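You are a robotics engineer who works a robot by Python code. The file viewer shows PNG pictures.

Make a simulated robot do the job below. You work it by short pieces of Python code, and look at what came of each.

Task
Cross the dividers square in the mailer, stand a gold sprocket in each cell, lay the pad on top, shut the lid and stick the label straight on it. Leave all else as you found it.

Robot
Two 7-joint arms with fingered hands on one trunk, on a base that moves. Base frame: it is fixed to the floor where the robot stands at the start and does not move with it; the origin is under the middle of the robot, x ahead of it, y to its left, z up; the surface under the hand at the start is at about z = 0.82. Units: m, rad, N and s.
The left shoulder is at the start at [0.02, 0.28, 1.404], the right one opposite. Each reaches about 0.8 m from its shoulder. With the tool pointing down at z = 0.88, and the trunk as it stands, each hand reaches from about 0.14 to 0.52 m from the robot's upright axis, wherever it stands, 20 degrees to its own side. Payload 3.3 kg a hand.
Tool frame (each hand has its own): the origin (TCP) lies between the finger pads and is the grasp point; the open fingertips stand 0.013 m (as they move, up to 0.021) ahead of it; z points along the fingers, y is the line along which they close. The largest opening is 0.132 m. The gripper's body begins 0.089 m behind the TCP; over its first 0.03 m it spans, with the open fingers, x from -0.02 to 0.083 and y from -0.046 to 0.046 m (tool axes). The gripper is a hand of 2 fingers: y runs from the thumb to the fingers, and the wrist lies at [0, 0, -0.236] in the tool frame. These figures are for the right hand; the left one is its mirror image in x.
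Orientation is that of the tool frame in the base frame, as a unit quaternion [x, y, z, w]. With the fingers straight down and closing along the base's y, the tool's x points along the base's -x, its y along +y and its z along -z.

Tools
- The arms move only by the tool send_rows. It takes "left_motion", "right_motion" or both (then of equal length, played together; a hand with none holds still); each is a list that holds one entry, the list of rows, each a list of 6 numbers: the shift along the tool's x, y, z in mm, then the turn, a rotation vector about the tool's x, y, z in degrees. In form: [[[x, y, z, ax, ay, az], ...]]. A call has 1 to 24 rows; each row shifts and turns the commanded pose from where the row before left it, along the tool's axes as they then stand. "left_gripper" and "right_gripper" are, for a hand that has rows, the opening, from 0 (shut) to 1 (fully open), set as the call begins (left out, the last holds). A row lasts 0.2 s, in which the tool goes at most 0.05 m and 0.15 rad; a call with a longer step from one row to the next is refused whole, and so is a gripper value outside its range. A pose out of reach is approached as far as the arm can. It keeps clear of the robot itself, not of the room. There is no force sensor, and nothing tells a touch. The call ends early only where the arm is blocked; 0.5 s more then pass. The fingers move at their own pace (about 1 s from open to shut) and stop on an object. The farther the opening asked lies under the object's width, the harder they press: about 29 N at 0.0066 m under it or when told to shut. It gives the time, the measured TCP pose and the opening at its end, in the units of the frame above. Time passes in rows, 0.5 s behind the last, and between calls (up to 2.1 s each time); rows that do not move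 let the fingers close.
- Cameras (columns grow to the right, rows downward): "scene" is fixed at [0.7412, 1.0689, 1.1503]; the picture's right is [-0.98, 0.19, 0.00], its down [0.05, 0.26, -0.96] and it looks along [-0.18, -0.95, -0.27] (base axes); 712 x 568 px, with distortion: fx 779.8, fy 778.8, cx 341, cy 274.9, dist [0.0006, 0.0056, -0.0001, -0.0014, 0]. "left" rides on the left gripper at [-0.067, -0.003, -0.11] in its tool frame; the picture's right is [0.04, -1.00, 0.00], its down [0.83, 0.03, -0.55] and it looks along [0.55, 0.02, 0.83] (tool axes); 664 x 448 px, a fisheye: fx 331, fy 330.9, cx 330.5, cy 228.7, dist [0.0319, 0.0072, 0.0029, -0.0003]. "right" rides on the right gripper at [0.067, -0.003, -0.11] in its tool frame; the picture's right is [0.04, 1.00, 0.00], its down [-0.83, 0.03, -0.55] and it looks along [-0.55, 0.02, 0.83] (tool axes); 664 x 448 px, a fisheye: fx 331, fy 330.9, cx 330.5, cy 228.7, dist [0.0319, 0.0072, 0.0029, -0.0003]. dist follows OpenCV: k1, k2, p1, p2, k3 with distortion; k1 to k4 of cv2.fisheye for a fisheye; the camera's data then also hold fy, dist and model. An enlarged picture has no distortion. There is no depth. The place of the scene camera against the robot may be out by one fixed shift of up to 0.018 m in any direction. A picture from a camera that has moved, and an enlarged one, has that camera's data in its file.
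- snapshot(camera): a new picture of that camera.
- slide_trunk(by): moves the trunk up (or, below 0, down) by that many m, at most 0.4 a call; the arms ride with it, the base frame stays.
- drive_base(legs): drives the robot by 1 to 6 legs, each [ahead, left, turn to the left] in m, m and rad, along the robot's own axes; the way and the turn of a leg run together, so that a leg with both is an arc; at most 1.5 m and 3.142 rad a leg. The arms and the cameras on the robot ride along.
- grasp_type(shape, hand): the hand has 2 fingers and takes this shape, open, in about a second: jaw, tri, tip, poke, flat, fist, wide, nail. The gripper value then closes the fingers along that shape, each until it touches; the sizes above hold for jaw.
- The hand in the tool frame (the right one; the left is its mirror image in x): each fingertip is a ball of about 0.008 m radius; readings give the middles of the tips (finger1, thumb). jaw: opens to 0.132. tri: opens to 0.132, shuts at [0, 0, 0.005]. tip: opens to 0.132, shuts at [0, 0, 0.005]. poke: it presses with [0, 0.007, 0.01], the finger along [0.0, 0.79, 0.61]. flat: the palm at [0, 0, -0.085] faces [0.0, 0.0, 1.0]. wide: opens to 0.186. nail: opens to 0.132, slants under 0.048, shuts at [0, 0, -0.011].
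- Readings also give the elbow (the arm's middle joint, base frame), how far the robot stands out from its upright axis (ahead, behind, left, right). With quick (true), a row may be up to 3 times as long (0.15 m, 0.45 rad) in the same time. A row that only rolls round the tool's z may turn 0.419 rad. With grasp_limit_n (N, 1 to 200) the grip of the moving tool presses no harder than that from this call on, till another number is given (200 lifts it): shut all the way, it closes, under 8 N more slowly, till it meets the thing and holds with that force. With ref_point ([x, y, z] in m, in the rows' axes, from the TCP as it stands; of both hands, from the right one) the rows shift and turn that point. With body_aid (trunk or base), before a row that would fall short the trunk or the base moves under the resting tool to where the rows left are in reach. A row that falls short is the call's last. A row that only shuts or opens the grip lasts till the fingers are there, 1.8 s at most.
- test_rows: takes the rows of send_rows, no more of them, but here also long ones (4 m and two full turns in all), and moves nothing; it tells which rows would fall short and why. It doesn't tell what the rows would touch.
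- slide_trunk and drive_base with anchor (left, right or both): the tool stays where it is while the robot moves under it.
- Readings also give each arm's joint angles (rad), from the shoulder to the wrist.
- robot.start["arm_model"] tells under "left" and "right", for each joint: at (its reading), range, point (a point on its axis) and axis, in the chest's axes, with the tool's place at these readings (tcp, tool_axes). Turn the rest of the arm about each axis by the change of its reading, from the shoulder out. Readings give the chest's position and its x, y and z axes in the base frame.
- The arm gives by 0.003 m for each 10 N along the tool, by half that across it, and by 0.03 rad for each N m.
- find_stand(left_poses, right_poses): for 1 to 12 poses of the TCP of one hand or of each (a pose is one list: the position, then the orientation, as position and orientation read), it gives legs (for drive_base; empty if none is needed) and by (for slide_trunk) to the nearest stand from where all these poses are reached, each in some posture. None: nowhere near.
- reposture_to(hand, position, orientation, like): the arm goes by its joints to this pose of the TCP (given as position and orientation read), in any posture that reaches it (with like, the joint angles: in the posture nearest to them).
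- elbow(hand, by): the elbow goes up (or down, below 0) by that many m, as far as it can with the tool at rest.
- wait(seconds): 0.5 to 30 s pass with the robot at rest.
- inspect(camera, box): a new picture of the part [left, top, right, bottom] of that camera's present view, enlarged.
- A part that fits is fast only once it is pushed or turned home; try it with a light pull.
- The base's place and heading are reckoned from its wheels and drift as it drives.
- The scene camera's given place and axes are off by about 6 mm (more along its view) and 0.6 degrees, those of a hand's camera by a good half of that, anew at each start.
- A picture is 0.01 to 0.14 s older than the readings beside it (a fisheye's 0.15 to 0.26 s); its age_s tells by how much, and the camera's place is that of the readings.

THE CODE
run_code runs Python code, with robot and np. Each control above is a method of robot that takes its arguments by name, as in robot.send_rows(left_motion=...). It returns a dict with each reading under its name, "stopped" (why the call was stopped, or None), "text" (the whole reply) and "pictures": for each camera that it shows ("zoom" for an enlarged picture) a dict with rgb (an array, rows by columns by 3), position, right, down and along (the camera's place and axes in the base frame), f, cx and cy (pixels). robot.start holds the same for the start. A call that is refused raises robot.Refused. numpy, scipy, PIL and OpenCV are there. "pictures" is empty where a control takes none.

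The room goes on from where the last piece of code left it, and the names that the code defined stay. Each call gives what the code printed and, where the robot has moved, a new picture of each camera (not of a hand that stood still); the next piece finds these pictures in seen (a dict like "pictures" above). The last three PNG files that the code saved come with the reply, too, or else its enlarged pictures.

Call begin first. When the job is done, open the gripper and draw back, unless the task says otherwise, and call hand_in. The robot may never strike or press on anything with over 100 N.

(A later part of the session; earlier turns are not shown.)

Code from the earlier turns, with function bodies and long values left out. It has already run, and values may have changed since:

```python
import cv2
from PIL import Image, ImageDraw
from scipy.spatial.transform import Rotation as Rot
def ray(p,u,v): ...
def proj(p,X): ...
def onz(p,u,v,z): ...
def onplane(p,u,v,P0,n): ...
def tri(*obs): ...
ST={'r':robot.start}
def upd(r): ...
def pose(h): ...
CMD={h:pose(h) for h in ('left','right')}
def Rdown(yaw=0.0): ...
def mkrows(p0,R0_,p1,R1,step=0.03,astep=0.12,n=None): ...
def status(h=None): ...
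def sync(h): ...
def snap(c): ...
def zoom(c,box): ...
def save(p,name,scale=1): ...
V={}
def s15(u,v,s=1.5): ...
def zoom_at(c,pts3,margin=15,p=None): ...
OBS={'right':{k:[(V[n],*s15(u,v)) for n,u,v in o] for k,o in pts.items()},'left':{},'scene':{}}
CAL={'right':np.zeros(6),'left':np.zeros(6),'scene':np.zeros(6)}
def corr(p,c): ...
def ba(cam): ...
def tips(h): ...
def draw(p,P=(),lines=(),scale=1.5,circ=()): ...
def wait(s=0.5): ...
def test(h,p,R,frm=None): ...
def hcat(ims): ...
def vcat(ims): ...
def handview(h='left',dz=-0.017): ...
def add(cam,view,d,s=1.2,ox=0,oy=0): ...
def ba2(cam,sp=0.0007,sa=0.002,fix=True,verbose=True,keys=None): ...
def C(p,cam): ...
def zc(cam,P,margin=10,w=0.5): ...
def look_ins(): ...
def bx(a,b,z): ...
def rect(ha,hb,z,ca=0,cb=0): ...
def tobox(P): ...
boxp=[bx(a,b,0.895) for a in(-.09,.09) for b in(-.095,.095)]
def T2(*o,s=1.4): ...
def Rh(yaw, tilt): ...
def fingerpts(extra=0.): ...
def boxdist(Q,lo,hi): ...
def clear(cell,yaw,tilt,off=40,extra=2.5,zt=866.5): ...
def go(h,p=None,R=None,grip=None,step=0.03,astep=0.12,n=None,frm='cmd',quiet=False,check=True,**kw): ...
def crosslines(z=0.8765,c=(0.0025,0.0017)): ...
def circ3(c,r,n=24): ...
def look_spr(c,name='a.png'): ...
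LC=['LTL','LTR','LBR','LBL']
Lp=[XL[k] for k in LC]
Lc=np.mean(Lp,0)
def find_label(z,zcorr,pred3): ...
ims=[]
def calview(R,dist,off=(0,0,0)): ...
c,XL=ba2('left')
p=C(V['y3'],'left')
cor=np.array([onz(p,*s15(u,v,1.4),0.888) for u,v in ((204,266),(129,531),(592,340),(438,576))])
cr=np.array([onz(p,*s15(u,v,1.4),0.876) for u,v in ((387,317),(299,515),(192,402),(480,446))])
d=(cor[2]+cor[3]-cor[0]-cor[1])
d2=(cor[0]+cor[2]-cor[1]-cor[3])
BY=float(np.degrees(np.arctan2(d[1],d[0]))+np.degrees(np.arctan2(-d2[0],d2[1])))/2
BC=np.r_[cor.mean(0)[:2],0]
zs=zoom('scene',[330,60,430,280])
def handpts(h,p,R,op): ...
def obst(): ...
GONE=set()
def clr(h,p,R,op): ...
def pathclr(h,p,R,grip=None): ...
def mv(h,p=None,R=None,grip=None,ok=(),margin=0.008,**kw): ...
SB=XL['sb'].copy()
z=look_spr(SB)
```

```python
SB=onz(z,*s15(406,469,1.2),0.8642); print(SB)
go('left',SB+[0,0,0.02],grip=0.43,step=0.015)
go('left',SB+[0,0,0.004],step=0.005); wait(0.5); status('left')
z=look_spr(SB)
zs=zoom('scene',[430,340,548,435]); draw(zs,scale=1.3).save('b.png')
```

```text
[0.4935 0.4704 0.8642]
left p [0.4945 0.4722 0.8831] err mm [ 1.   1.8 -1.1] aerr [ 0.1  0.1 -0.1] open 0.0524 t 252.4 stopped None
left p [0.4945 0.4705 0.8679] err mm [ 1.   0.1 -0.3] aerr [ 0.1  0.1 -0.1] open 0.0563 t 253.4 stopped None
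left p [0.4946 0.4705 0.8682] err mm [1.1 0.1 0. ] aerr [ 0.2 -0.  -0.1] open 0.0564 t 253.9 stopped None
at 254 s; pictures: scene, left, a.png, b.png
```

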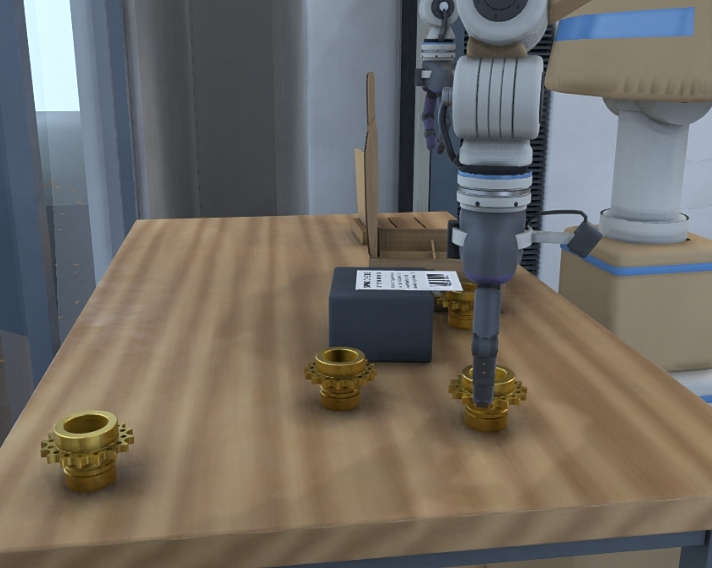

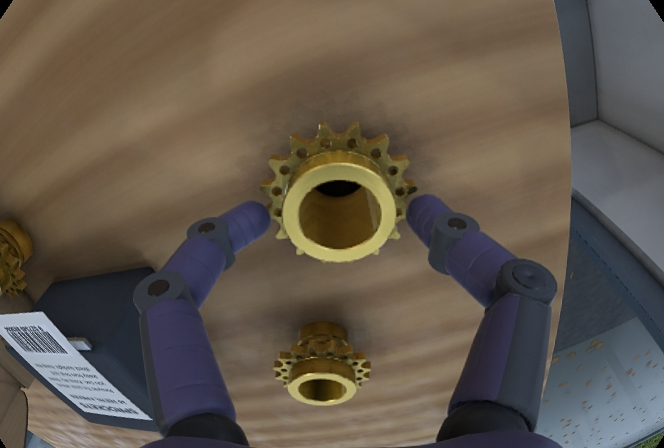

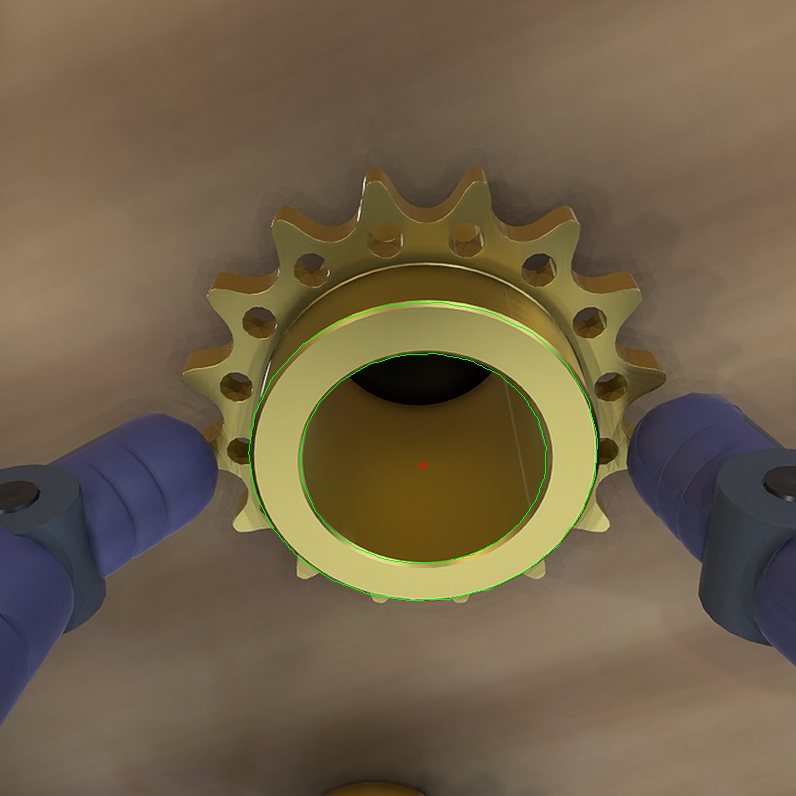

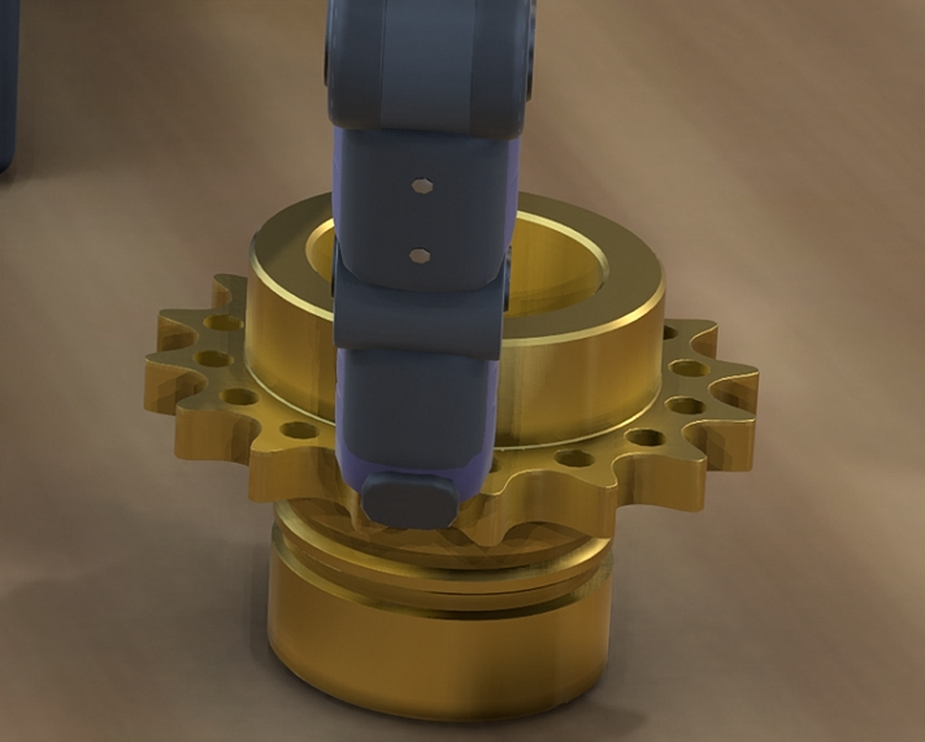

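```python
ims=[]
for yaw in (67.4,-22.6):
    go('left',SB+[0,0,0.03],step=0.015,quiet=True)
    mv('left',SB+[0,0,0.03],Rdown(yaw),astep=0.145,quiet=True)
    go('left',SB+[0,0,0.008],step=0.008); wait(0.7); status('left'); print(ST['r']['left_fingertips'])
    z=zc('left',[SB+[dx,dy,0] for dx in(-.035,.035) for dy in(-.035,.035)],margin=8,w=0)
    zs=zoom('scene',[420,330,560,440])
    ims.append(hcat([draw(z,tips('left'),lines=circ3(SB,0.0233),scale=1.0),draw(zs,scale=1.2)]))
ims[0].save('a.png'); ims[1].save('b.png')
```

```text
left p [0.4934 0.469  0.8705] err mm [-0.1 -1.4 -1.7] aerr [-0.2  0.1  0.2] open 0.0564 t 259.2 stopped None
left p [0.4936 0.4691 0.8705] err mm [ 0.1 -1.3 -1.7] aerr [-0.2  0.   0.2] open 0.0564 t 259.9 stopped None
[[0.0002, 0.0363, 0.0048], [-0.0008, -0.0368, 0.0054]]
left p [0.495  0.4712 0.8712] err mm [ 1.5  0.8 -1. ] aerr [0.  0.2 0.1] open 0.0564 t 264.1 stopped None
left p [0.495  0.4713 0.8714] err mm [ 1.5  0.9 -0.8] aerr [0.  0.2 0.1] open 0.0564 t 264.8 stopped None
[[0.0002, 0.0363, 0.0048], [-0.0008, -0.0368, 0.0054]]
at 265 s; pictures: scene, left, a.png, b.png
```

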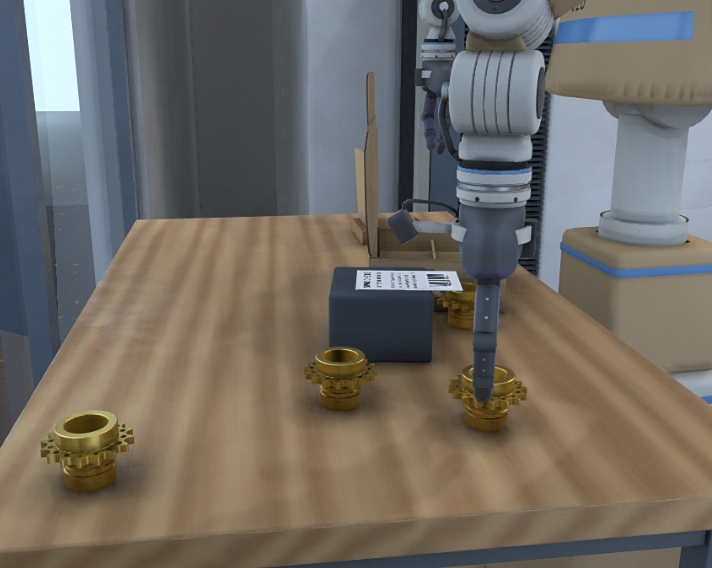

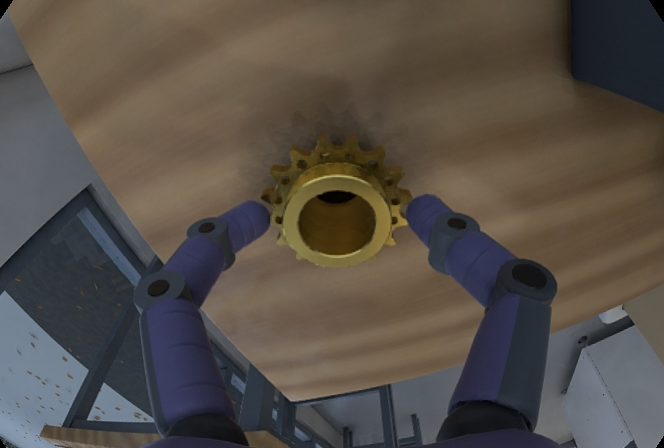

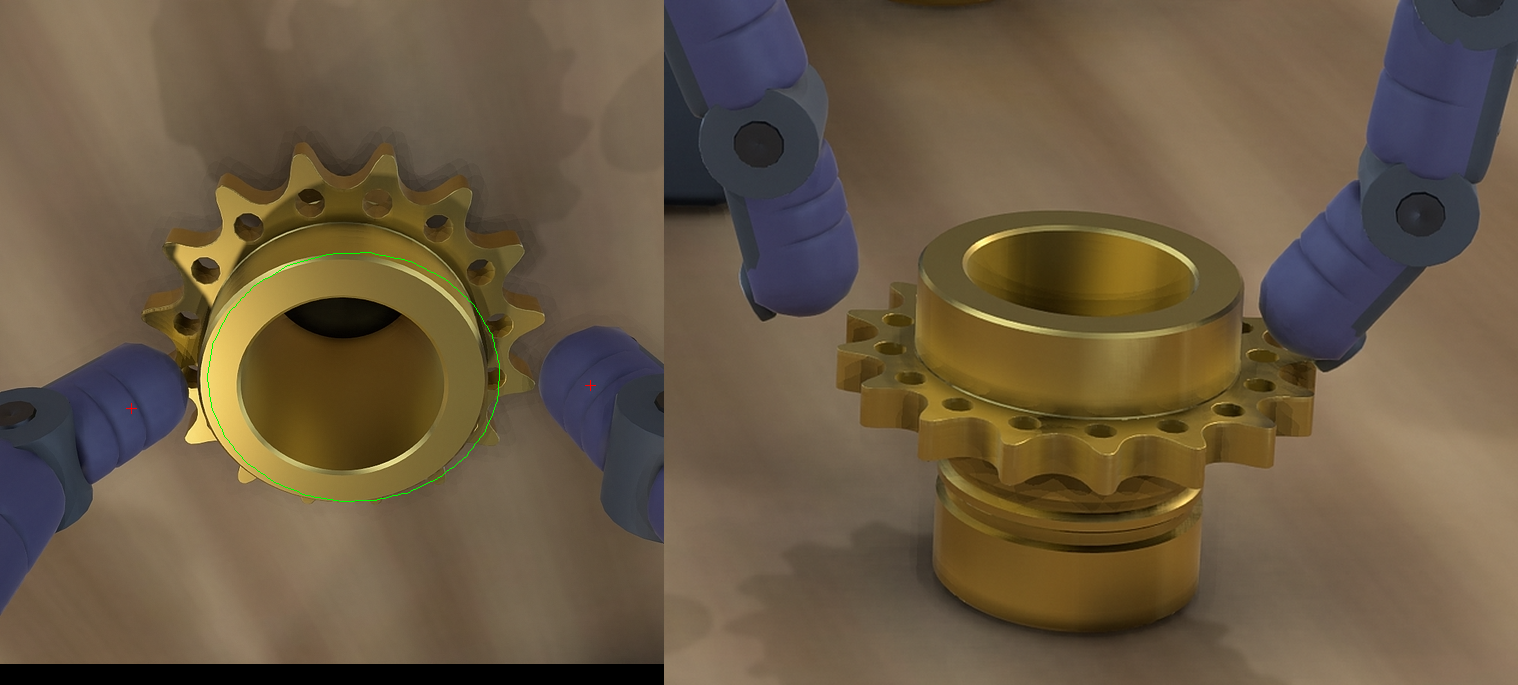

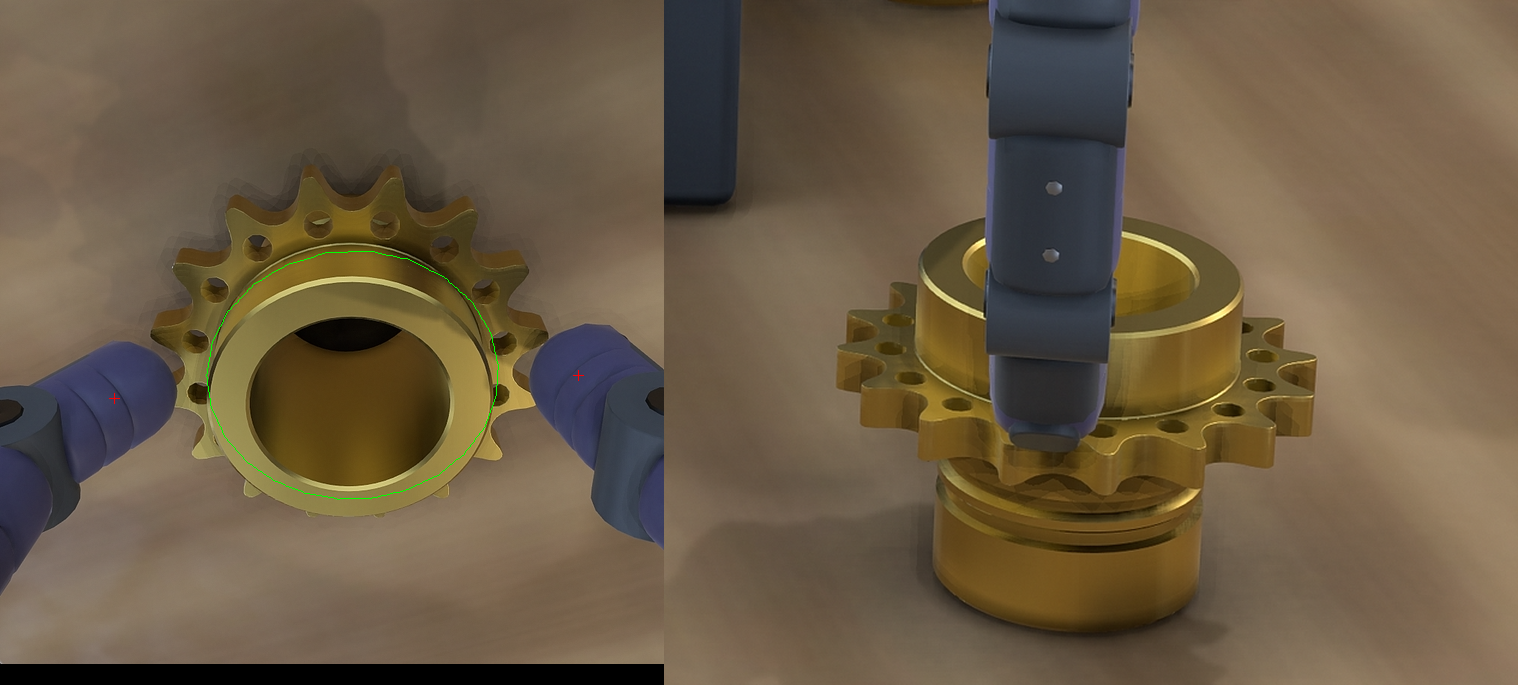

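```python
ZT=0.868
SB2=onz(z,351,406,ZT); print(SB2,SB)
go('left',SB+[0,0,0.035],step=0.015,quiet=True)
mv('left',SB2+[0,0,0.03],Rdown(67.4),astep=0.145,quiet=True)
mv('left',SB2+[0,0,0.03],Rdown(157.4),astep=0.145,quiet=True)
def settle(h,target,tries=2,tol=0.0007):
    target=np.asarray(target,float)
    for i in range(tries):
        wait(0.5); e=pose(h)[0]-target
        if np.linalg.norm(e)<tol: break
        go(h,CMD[h][0]-e*0.8,n=1,quiet=True)
    wait(0.5); print('settled err',np.round((pose(h)[0]-target)*1000,1))
go('left',SB2+[0,0,0.002],step=0.007); settle('left',SB2+[0,0,0.002])
z=zc('left',[SB+[dx,dy,0] for dx in(-.035,.035) for dy in(-.035,.035)],margin=8,w=0)
zs=zoom('scene',[420,330,560,440])
hcat([draw(z,tips('left'),lines=circ3(SB2,0.0228),scale=1.0),draw(zs,scale=1.2)]).save('a.png')
```

```text
[0.4925 0.4712 0.868 ] [0.4935 0.4704 0.8642]
left p [0.4918 0.4718 0.8695] err mm [-0.7  0.6 -0.5] aerr [-0.2  0.4 -0.2] open 0.0564 t 272.4 stopped None
settled err [-0.  -0.2 -0.1]
at 274 s; pictures: scene, left, a.png
```

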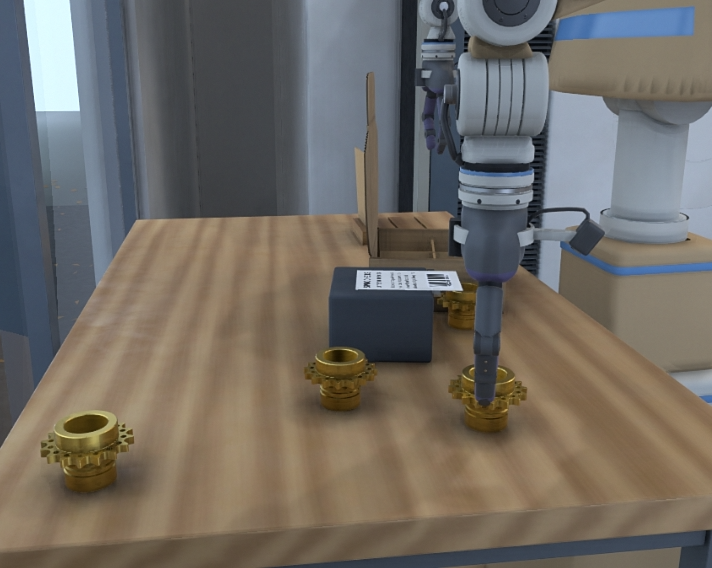

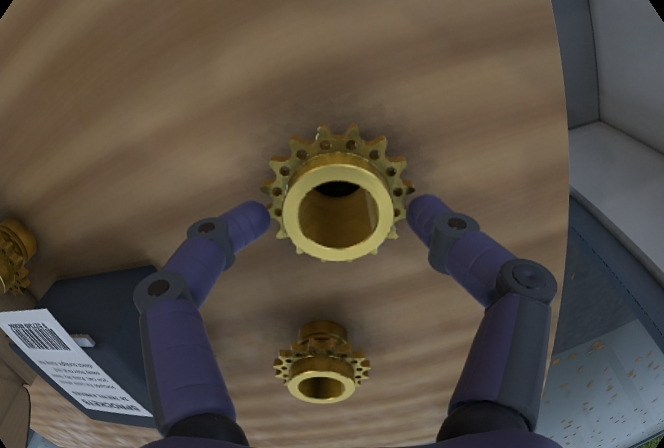

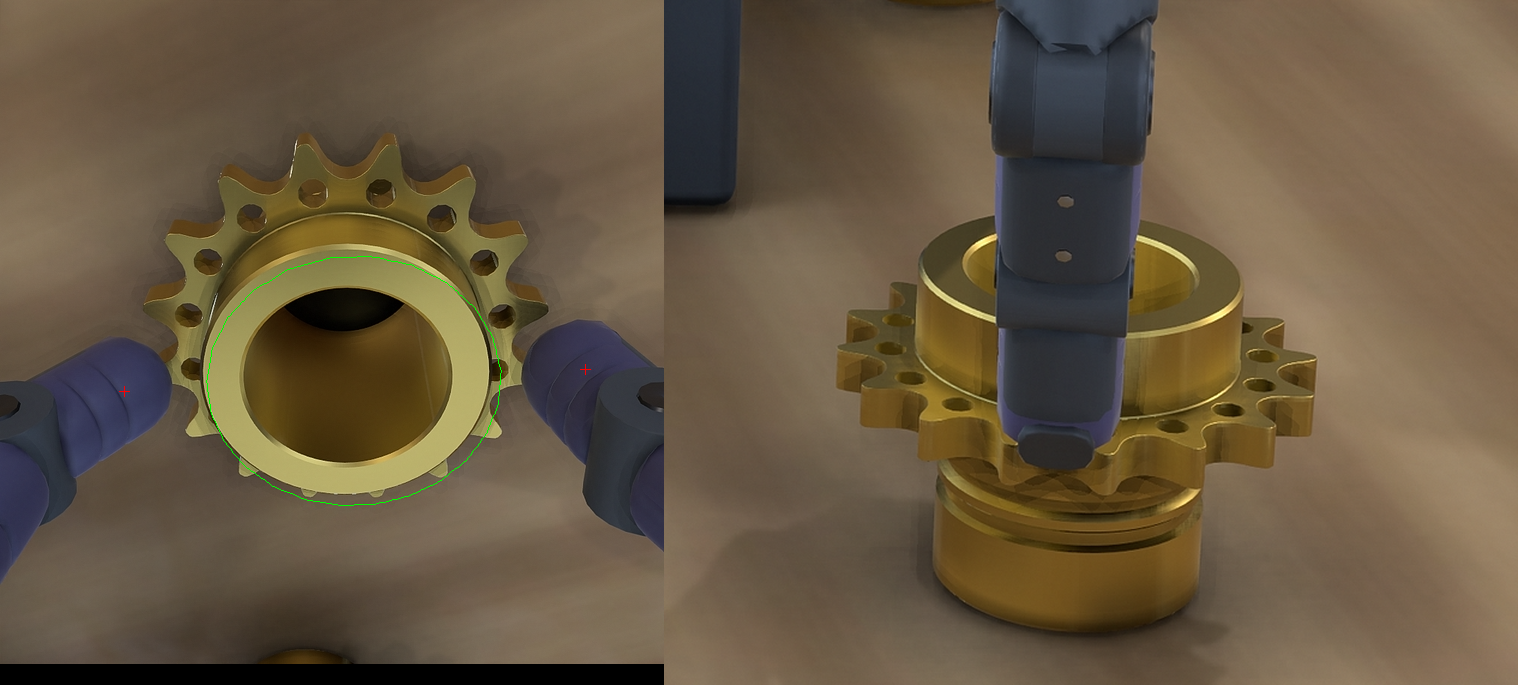

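```python
from scipy.ndimage import map_coordinates, gaussian_filter
def projN(p,P):
    Xc=(np.asarray(P)-p['position'])@np.array([p['right'],p['down'],p['along']]).T
    return np.stack([p['cx']+p['f']*Xc[...,0]/Xc[...,2],p['cy']+p['f']*Xc[...,1]/Xc[...,2]],-1)
def fit_hub(z,c0,rng=0.008):
    g=gaussian_filter(np.asarray(z['rgb']).astype(float)[...,:2].mean(-1),1.0)
    t=np.linspace(0,2*np.pi,90,endpoint=False); U=np.c_[np.cos(t),np.sin(t),0*t]
    def val(c,r): uv=projN(z,c+r*U); return map_coordinates(g,[uv[:,1],uv[:,0]],order=1,mode='nearest')
    def score(c):
        a=np.abs(val(c,0.0172)-val(c,0.0150)); b=np.abs(val(c,0.0215)-val(c,0.0237)); ring=np.abs(val(c,0.0175)-val(c,0.0212))
        return np.sqrt(a).mean()+np.sqrt(b).mean()-np.sqrt(ring).mean()
    best=np.array(c0,float)
    for r,s in ((rng,0.0008),(0.001,0.0002)):
        G=[best+[dx,dy,0] for dx in np.arange(-r,r+1e-9,s) for dy in np.arange(-r,r+1e-9,s)]; best=max(G,key=score)
    return best
def servo_hub(c,save_=None,rng=0.008):
    z=zc('left',[c+[dx,dy,0] for dx in(-.035,.035) for dy in(-.035,.035)],margin=8)
    f=fit_hub(z,c,rng); p,R=pose('left')
    if save_: draw(z,tips('left'),lines=circ3(f,0.0228)+circ3(f,0.0162),scale=1.0).save(save_)
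    return f,f-p,z
f,d,z=servo_hub(SB2,'a.png'); print(f,d*1000)
go('left',CMD['left'][0]+[d[0],d[1],0],n=1)
f,d,z=servo_hub(f,'b.png'); print(f,d*1000)
go('left',grip=0.3,n=3,grasp_limit_n=6); wait(0.5); print(ST['r']['left_opening'],ST['r']['left_fingertips'])
f,d,z=servo_hub(f); print(f,d*1000)
zs=zoom('scene',[420,330,560,440])
hcat([draw(z,tips('left'),lines=circ3(f,0.0228),scale=1.0),draw(zs,scale=1.2)]).save('c.png')
```

```text
[0.4897 0.471  0.868 ] [-2.7663 -0.1397 -1.9   ]
left p [0.4916 0.4713 0.871 ] err mm [1.5 0.5 0.4] aerr [-0.2  0.3 -0.2] open 0.0564 t 275.2 stopped None
[0.4891 0.4722 0.868 ] [-2.3663  0.8603 -2.9   ]
left p [0.4916 0.4715 0.8707] err mm [1.5 0.7 0.1] aerr [-0.   0.4 -0.2] open 0.0413 t 276.9 stopped None
0.0414 [[0.0001, 0.028, 0.0052], [0.0001, -0.0291, 0.0046]]
[0.4889 0.4718 0.868 ] [-2.6663  0.3603 -2.7   ]
at 278 s; pictures: scene, left, a.png, b.png, c.png
```

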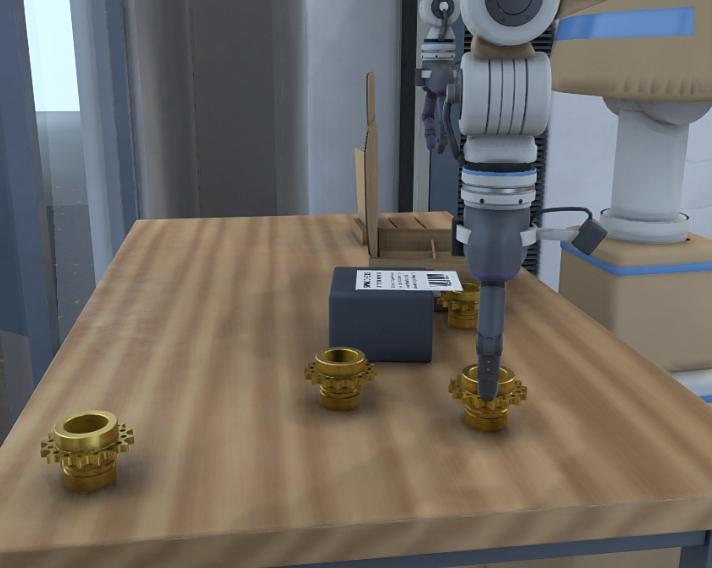

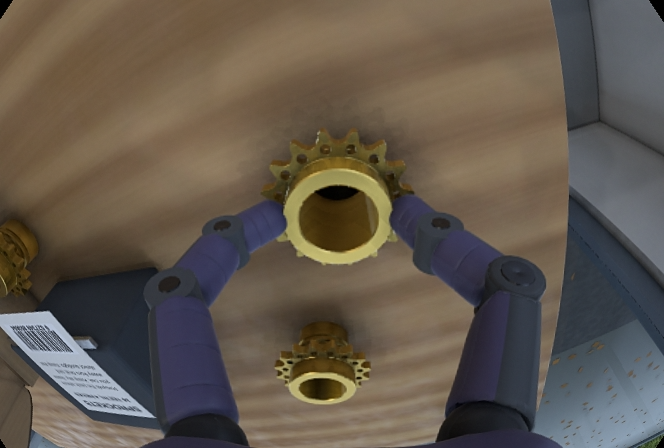

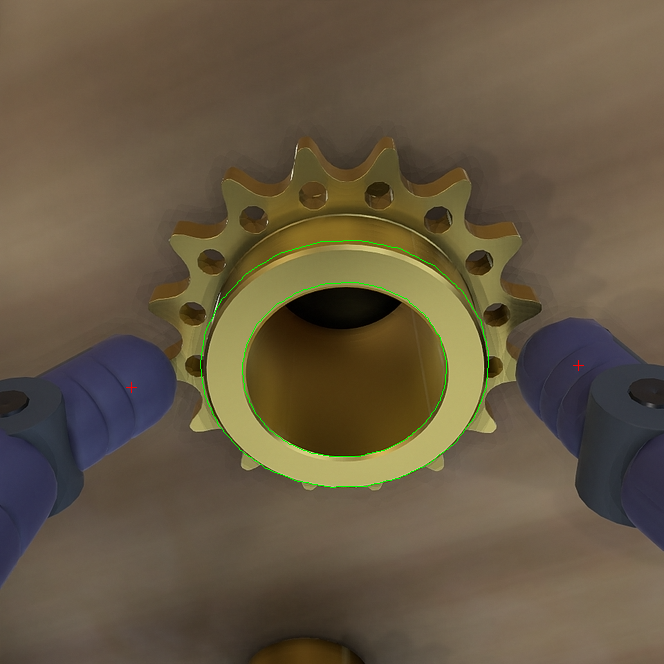

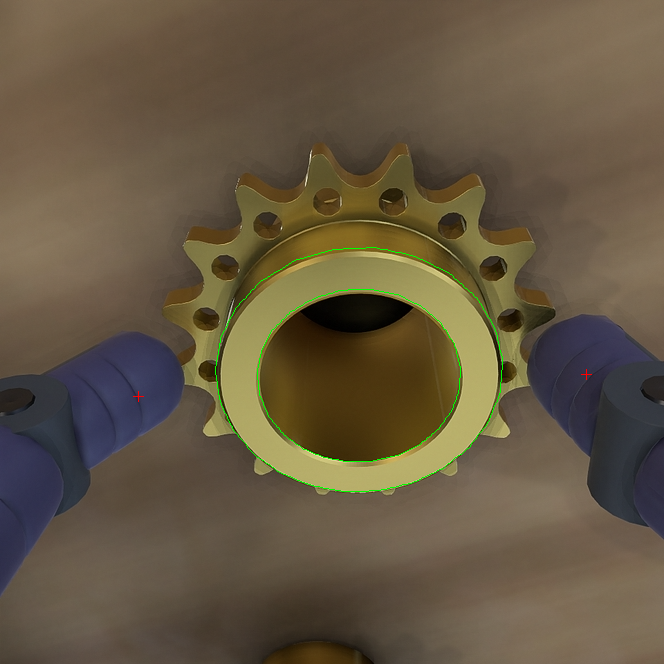

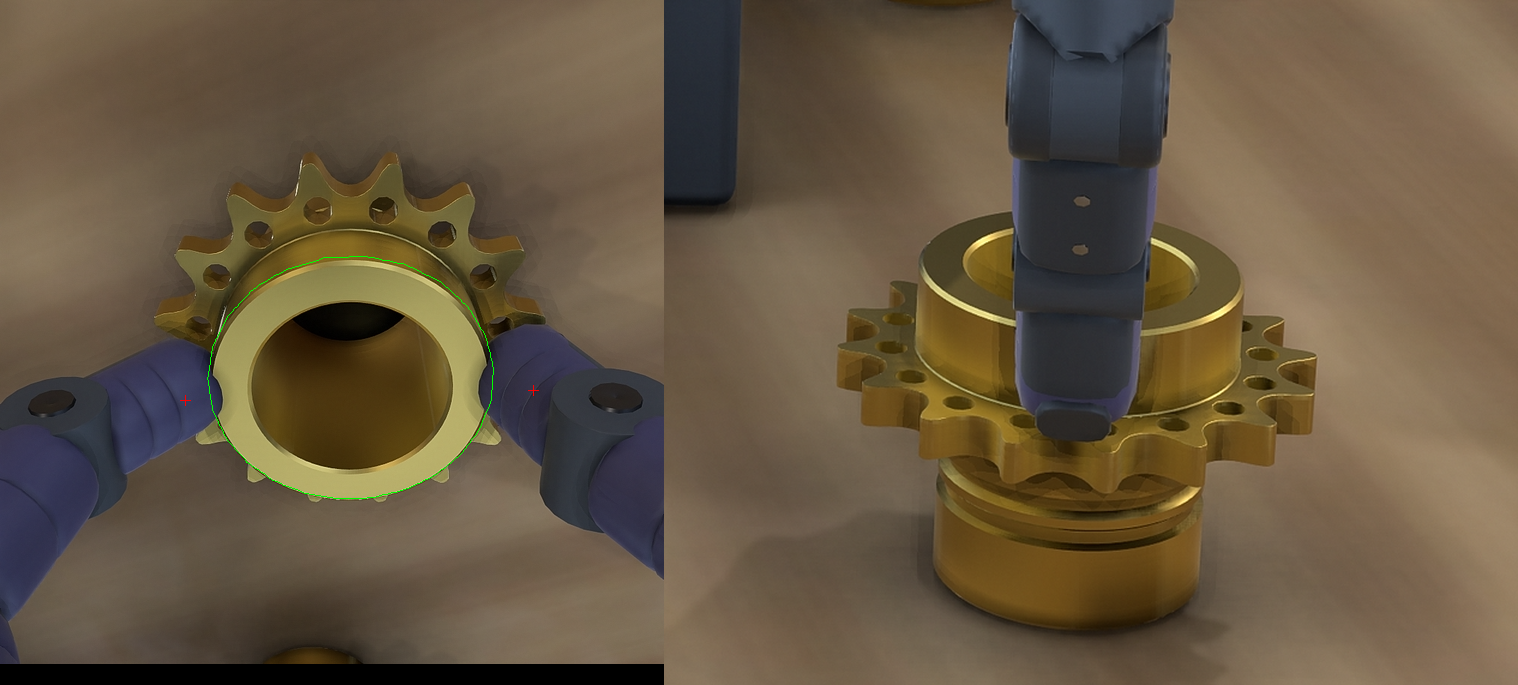

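```python
GB=CMD['left'][0].copy()
go('left',grip=0.25,n=2,grasp_limit_n=11); wait(0.5); print(ST['r']['left_opening'],ST['r']['left_fingertips'])
go('left',GB+[0,0,0.02],step=0.005); wait(1.0); print(ST['r']['left_opening'],ST['r']['left_fingertips'])
f,d,z=servo_hub(pose('left')[0]+[-0.0026,0.0004,-0.0027]); print(f,d*1000)
zs=zoom('scene',[420,320,560,430])
hcat([draw(z,tips('left'),lines=circ3(f,0.0228),scale=1.0),draw(zs,scale=1.2)]).save('c.png')
```

```text
left p [0.4916 0.4714 0.8706] err mm [ 1.5  0.6 -0. ] aerr [-0.   0.4 -0.2] open 0.0403 t 278.5 stopped None
0.0403 [[0.0001, 0.028, 0.0052], [-0.0002, -0.0275, 0.0055]]
left p [0.4903 0.4704 0.8896] err mm [ 0.2 -0.4 -1. ] aerr [-0.1  0.2 -0.1] open 0.0405 t 280.3 stopped None
0.0405 [[0.0001, 0.028, 0.0052], [-0.0002, -0.0275, 0.0055]]
[0.4893 0.4728 0.8867] [-1.   2.5 -2.7]
at 282 s; pictures: scene, left, c.png
```

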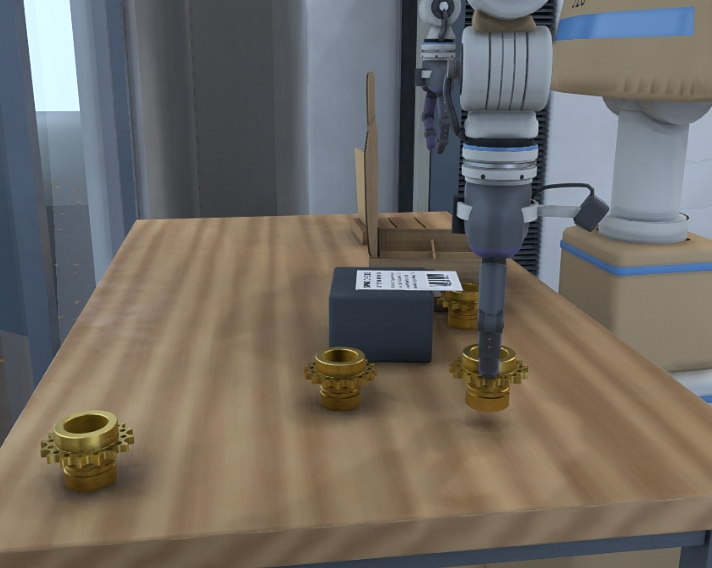

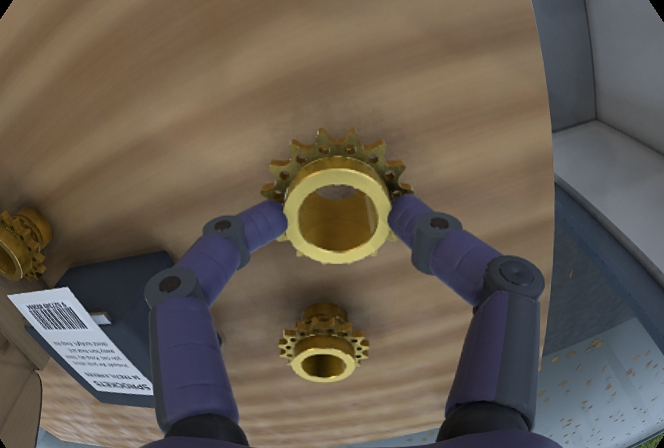

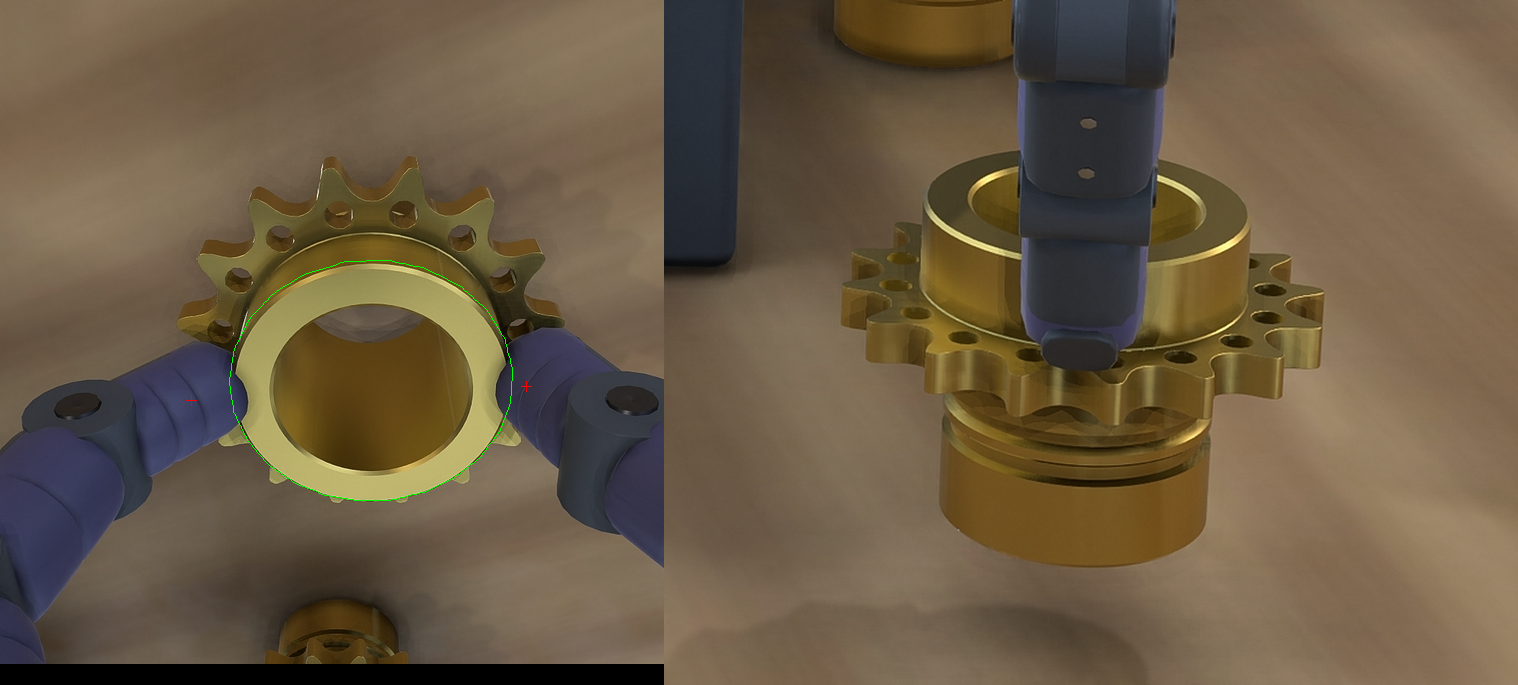

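```python
def cam_in_tool(h):
    p0=np.array(robot.start[h+'_position']); R0_=Rot.from_quat(robot.start[h+'_orientation']); pc=robot.start['pictures'][h]
    q=corr(pc,CAL[h]); M=np.array([q['right'],q['down'],q['along']]).T
    return R0_.inv().apply(q['position']-p0), R0_.inv()*Rot.from_matrix(M)
def tool_of(h,z):
    t,Rc=cam_in_tool(h); R=Rot.from_matrix(np.array([z['right'],z['down'],z['along']]).T)*Rc.inv()
    return z['position']-R.apply(t),R
print(cam_in_tool('left')[0])
pt,Rt=tool_of('left',z); print(pt,pose('left')[0], Rt.inv().apply(f-pt)*1000)
HUBREF=Rt.inv().apply(f-pt)
CC=np.array([0.0015,0.0005])
def cell(sx,sy,zz,off=0.040): return bx(CC[0]+sx*off,CC[1]+sy*off,zz)
mv('left',GB+[0,0,0.10],step=0.015)
mv('left',[0.35,0.27,0.975],Rdown(135),step=0.02)
mv('left',cell(-1,-1,0.96),Rdown(135+BY),step=0.02)
boxp=[bx(a,b,0.89) for a in(-.09,.09) for b in(-.095,.095)]
z=zc('left',boxp,margin=5); V['y4']=z
draw(z,lines=rect(0.084,0.085,0.891)+crosslines(0.879,CC),scale=1.5).save('a.png')
```

```text
[-0.0711 -0.0012 -0.1098]
[0.4897 0.4716 0.8889] [0.4903 0.4703 0.8894] [-0.7953 -0.9377  2.2128]
left p [0.4907 0.471  0.9708] err mm [0.6 0.2 0.2] aerr [-0.1  0.1 -0.1] open 0.0405 t 283.4 stopped None
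left p [0.3505 0.2705 0.9716] err mm [ 0.5  0.5 -3.4] aerr [0.  0.4 0.1] open 0.0405 t 286.9 stopped None
left p [0.3696 0.0481 0.9576] err mm [ 0.6 -0.4 -2.4] aerr [-0.   0.4  0.1] open 0.0405 t 289.8 stopped None
at 290 s; pictures: scene, left, a.png
```

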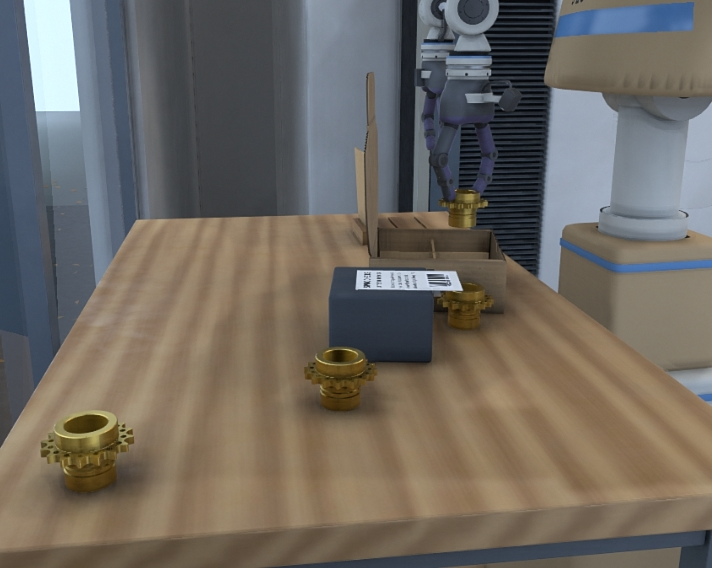

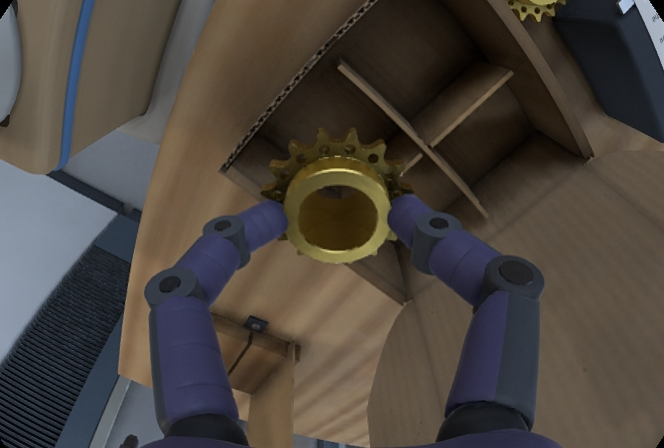

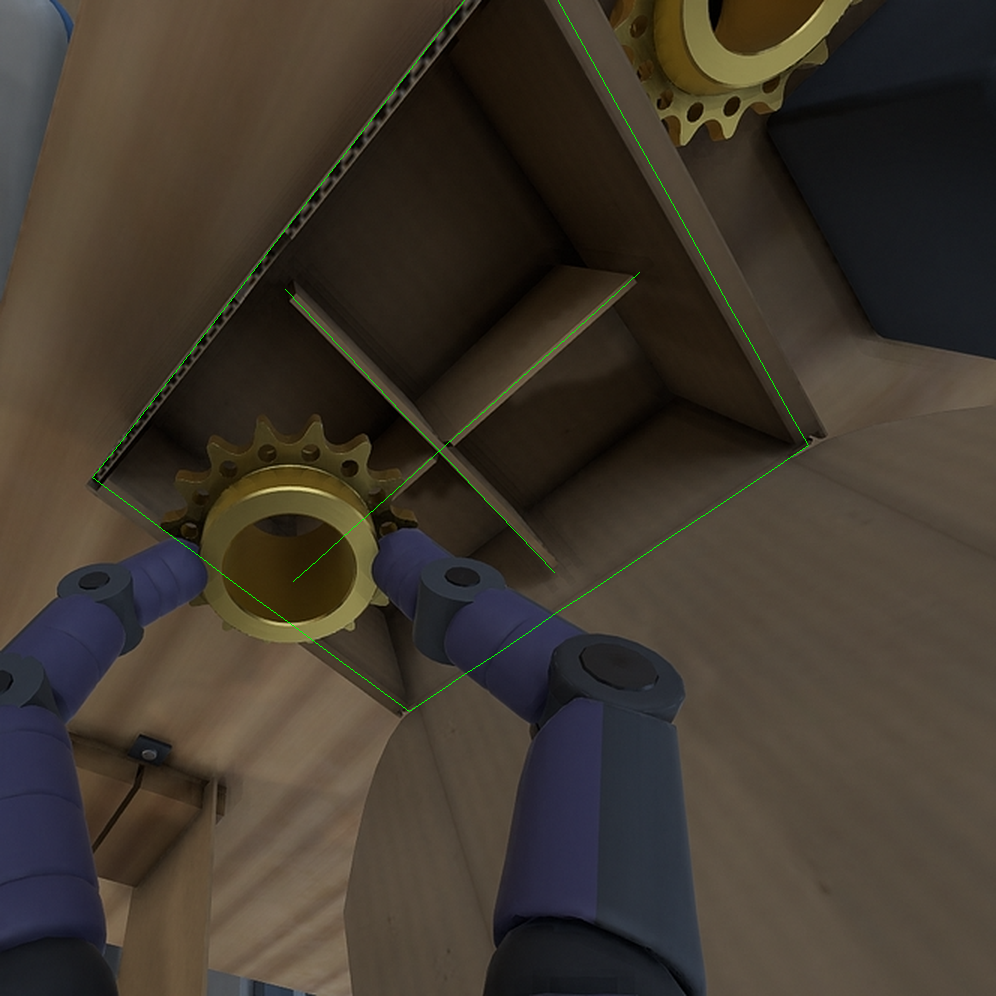

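```python
go('left',cell(-1,-1,0.925),step=0.012)
go('left',cell(-1,-1,0.897),step=0.007)
def look_cell(name='a.png',sc=1.3):
    p=pose('left')[0]
    z=zc('left',[[p[0]+dx,p[1]+dy,0.88] for dx in(-.055,.055) for dy in(-.055,.055)],margin=5)
    draw(z,lines=crosslines(0.879,CC),scale=sc).save(name); return z
z=look_cell()
zs=zoom('scene',[400,190,530,294]); draw(zs,scale=1.2).save('b.png')
```

```text
left p [0.37   0.0487 0.9231] err mm [ 1.   0.2 -1.9] aerr [-0.1  0.1  0.1] open 0.0405 t 291.7 stopped None
left p [0.3699 0.049  0.8948] err mm [ 0.9  0.5 -2.2] aerr [-0.1  0.1  0.1] open 0.0405 t 293.1 stopped None
at 294 s; pictures: scene, left, a.png, b.png
```

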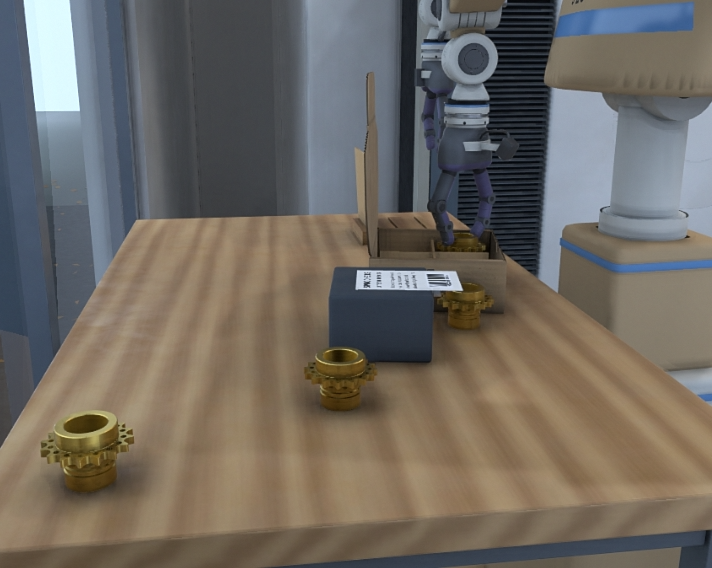

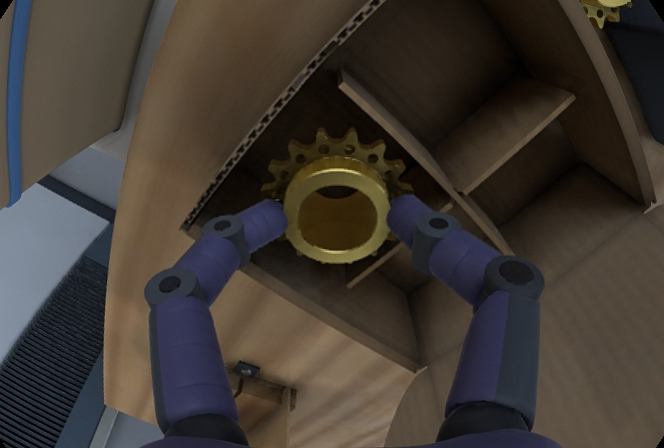

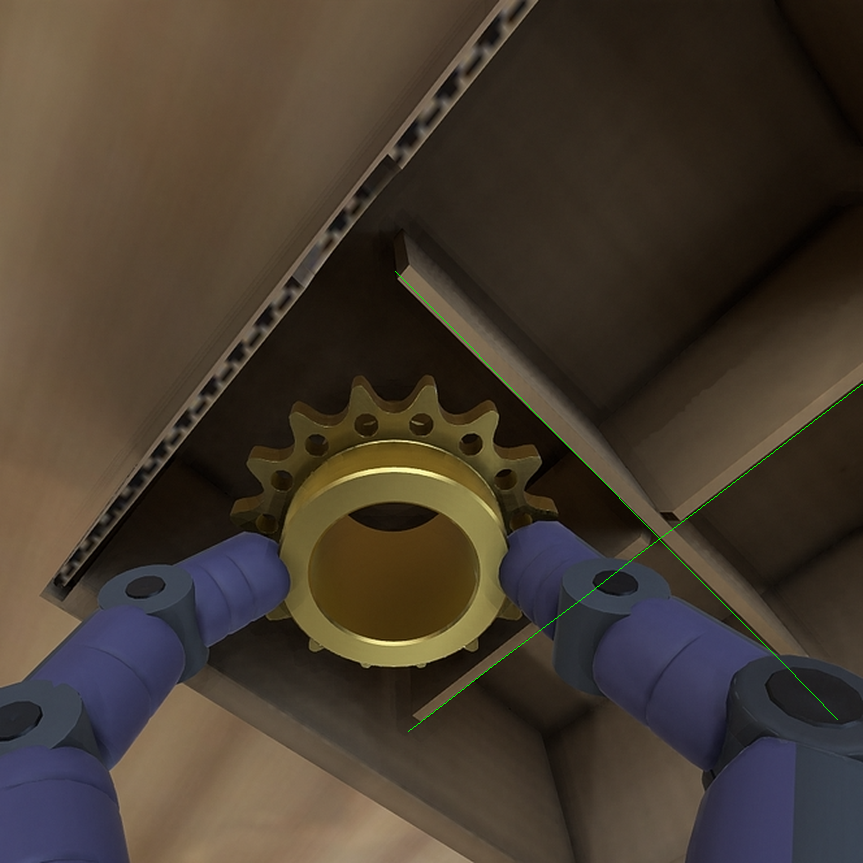

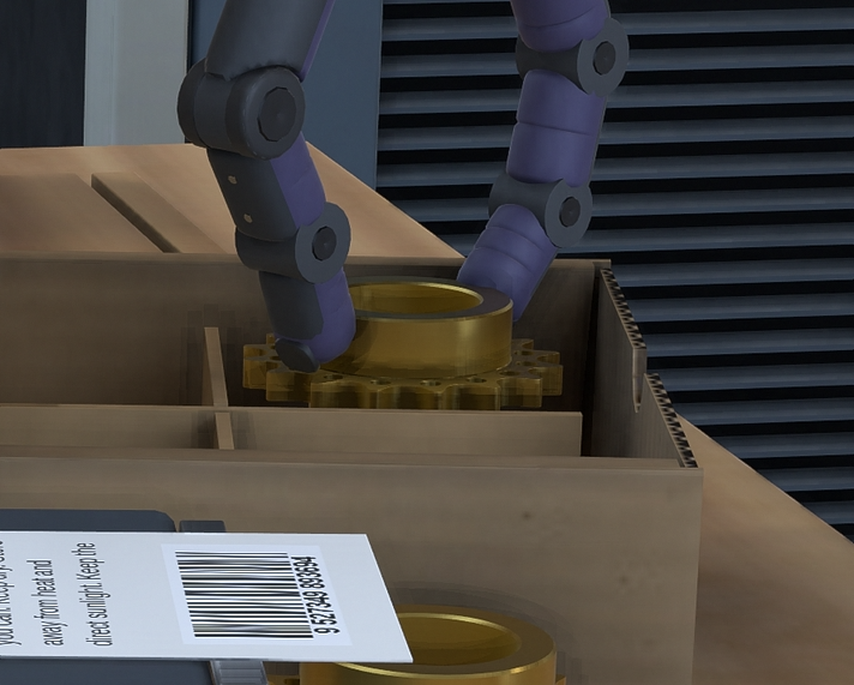

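```python
go('left',cell(-1,-1,0.880,0.0395),step=0.005)
go('left',cell(-1,-1,0.8745,0.0395),step=0.002); wait(0.5); status('left')
zs=zoom('scene',[400,190,530,294])
go('left',grip=0.375,n=3); wait(0.5); print(ST['r']['left_opening'])
z=look_cell('a.png',1.0)
go('left',cell(-1,-1,0.90,0.0395),step=0.006)
go('left',cell(-1,-1,0.96,0.0395),step=0.015)
z=zc('left',boxp,margin=5)
draw(z,lines=rect(0.083,0.083,0.891)+crosslines(0.879,CC),scale=1.3).save('b.png'); draw(zs,scale=1.0).save('c.png')
```

```text
left p [0.371 0.048 0.878] err mm [ 1.4 -0.8 -2. ] aerr [-0.1  0.1  0.1] open 0.0405 t 294.8 stopped None
left p [0.3697 0.049  0.8742] err mm [ 0.1  0.2 -0.3] aerr [-0.1  0.1  0.1] open 0.0405 t 295.9 stopped None
left p [0.3696 0.0491 0.8743] err mm [-0.   0.3 -0.2] aerr [-0.1  0.1  0.1] open 0.0405 t 296.4 stopped None
left p [0.3696 0.0493 0.8728] err mm [-0.   0.5 -1.7] aerr [-0.1  0.1  0.1] open 0.0486 t 297.5 stopped None
0.0498
left p [0.3693 0.0487 0.8964] err mm [-0.3 -0.1 -3.6] aerr [-0.1  0.1  0.1] open 0.0486 t 299.8 stopped None
left p [0.3691 0.0498 0.9586] err mm [-0.5  1.  -1.4] aerr [-0.1  0.1  0.1] open 0.0486 t 301.1 stopped None
at 302 s; pictures: scene, left, a.png, b.png, c.png
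```

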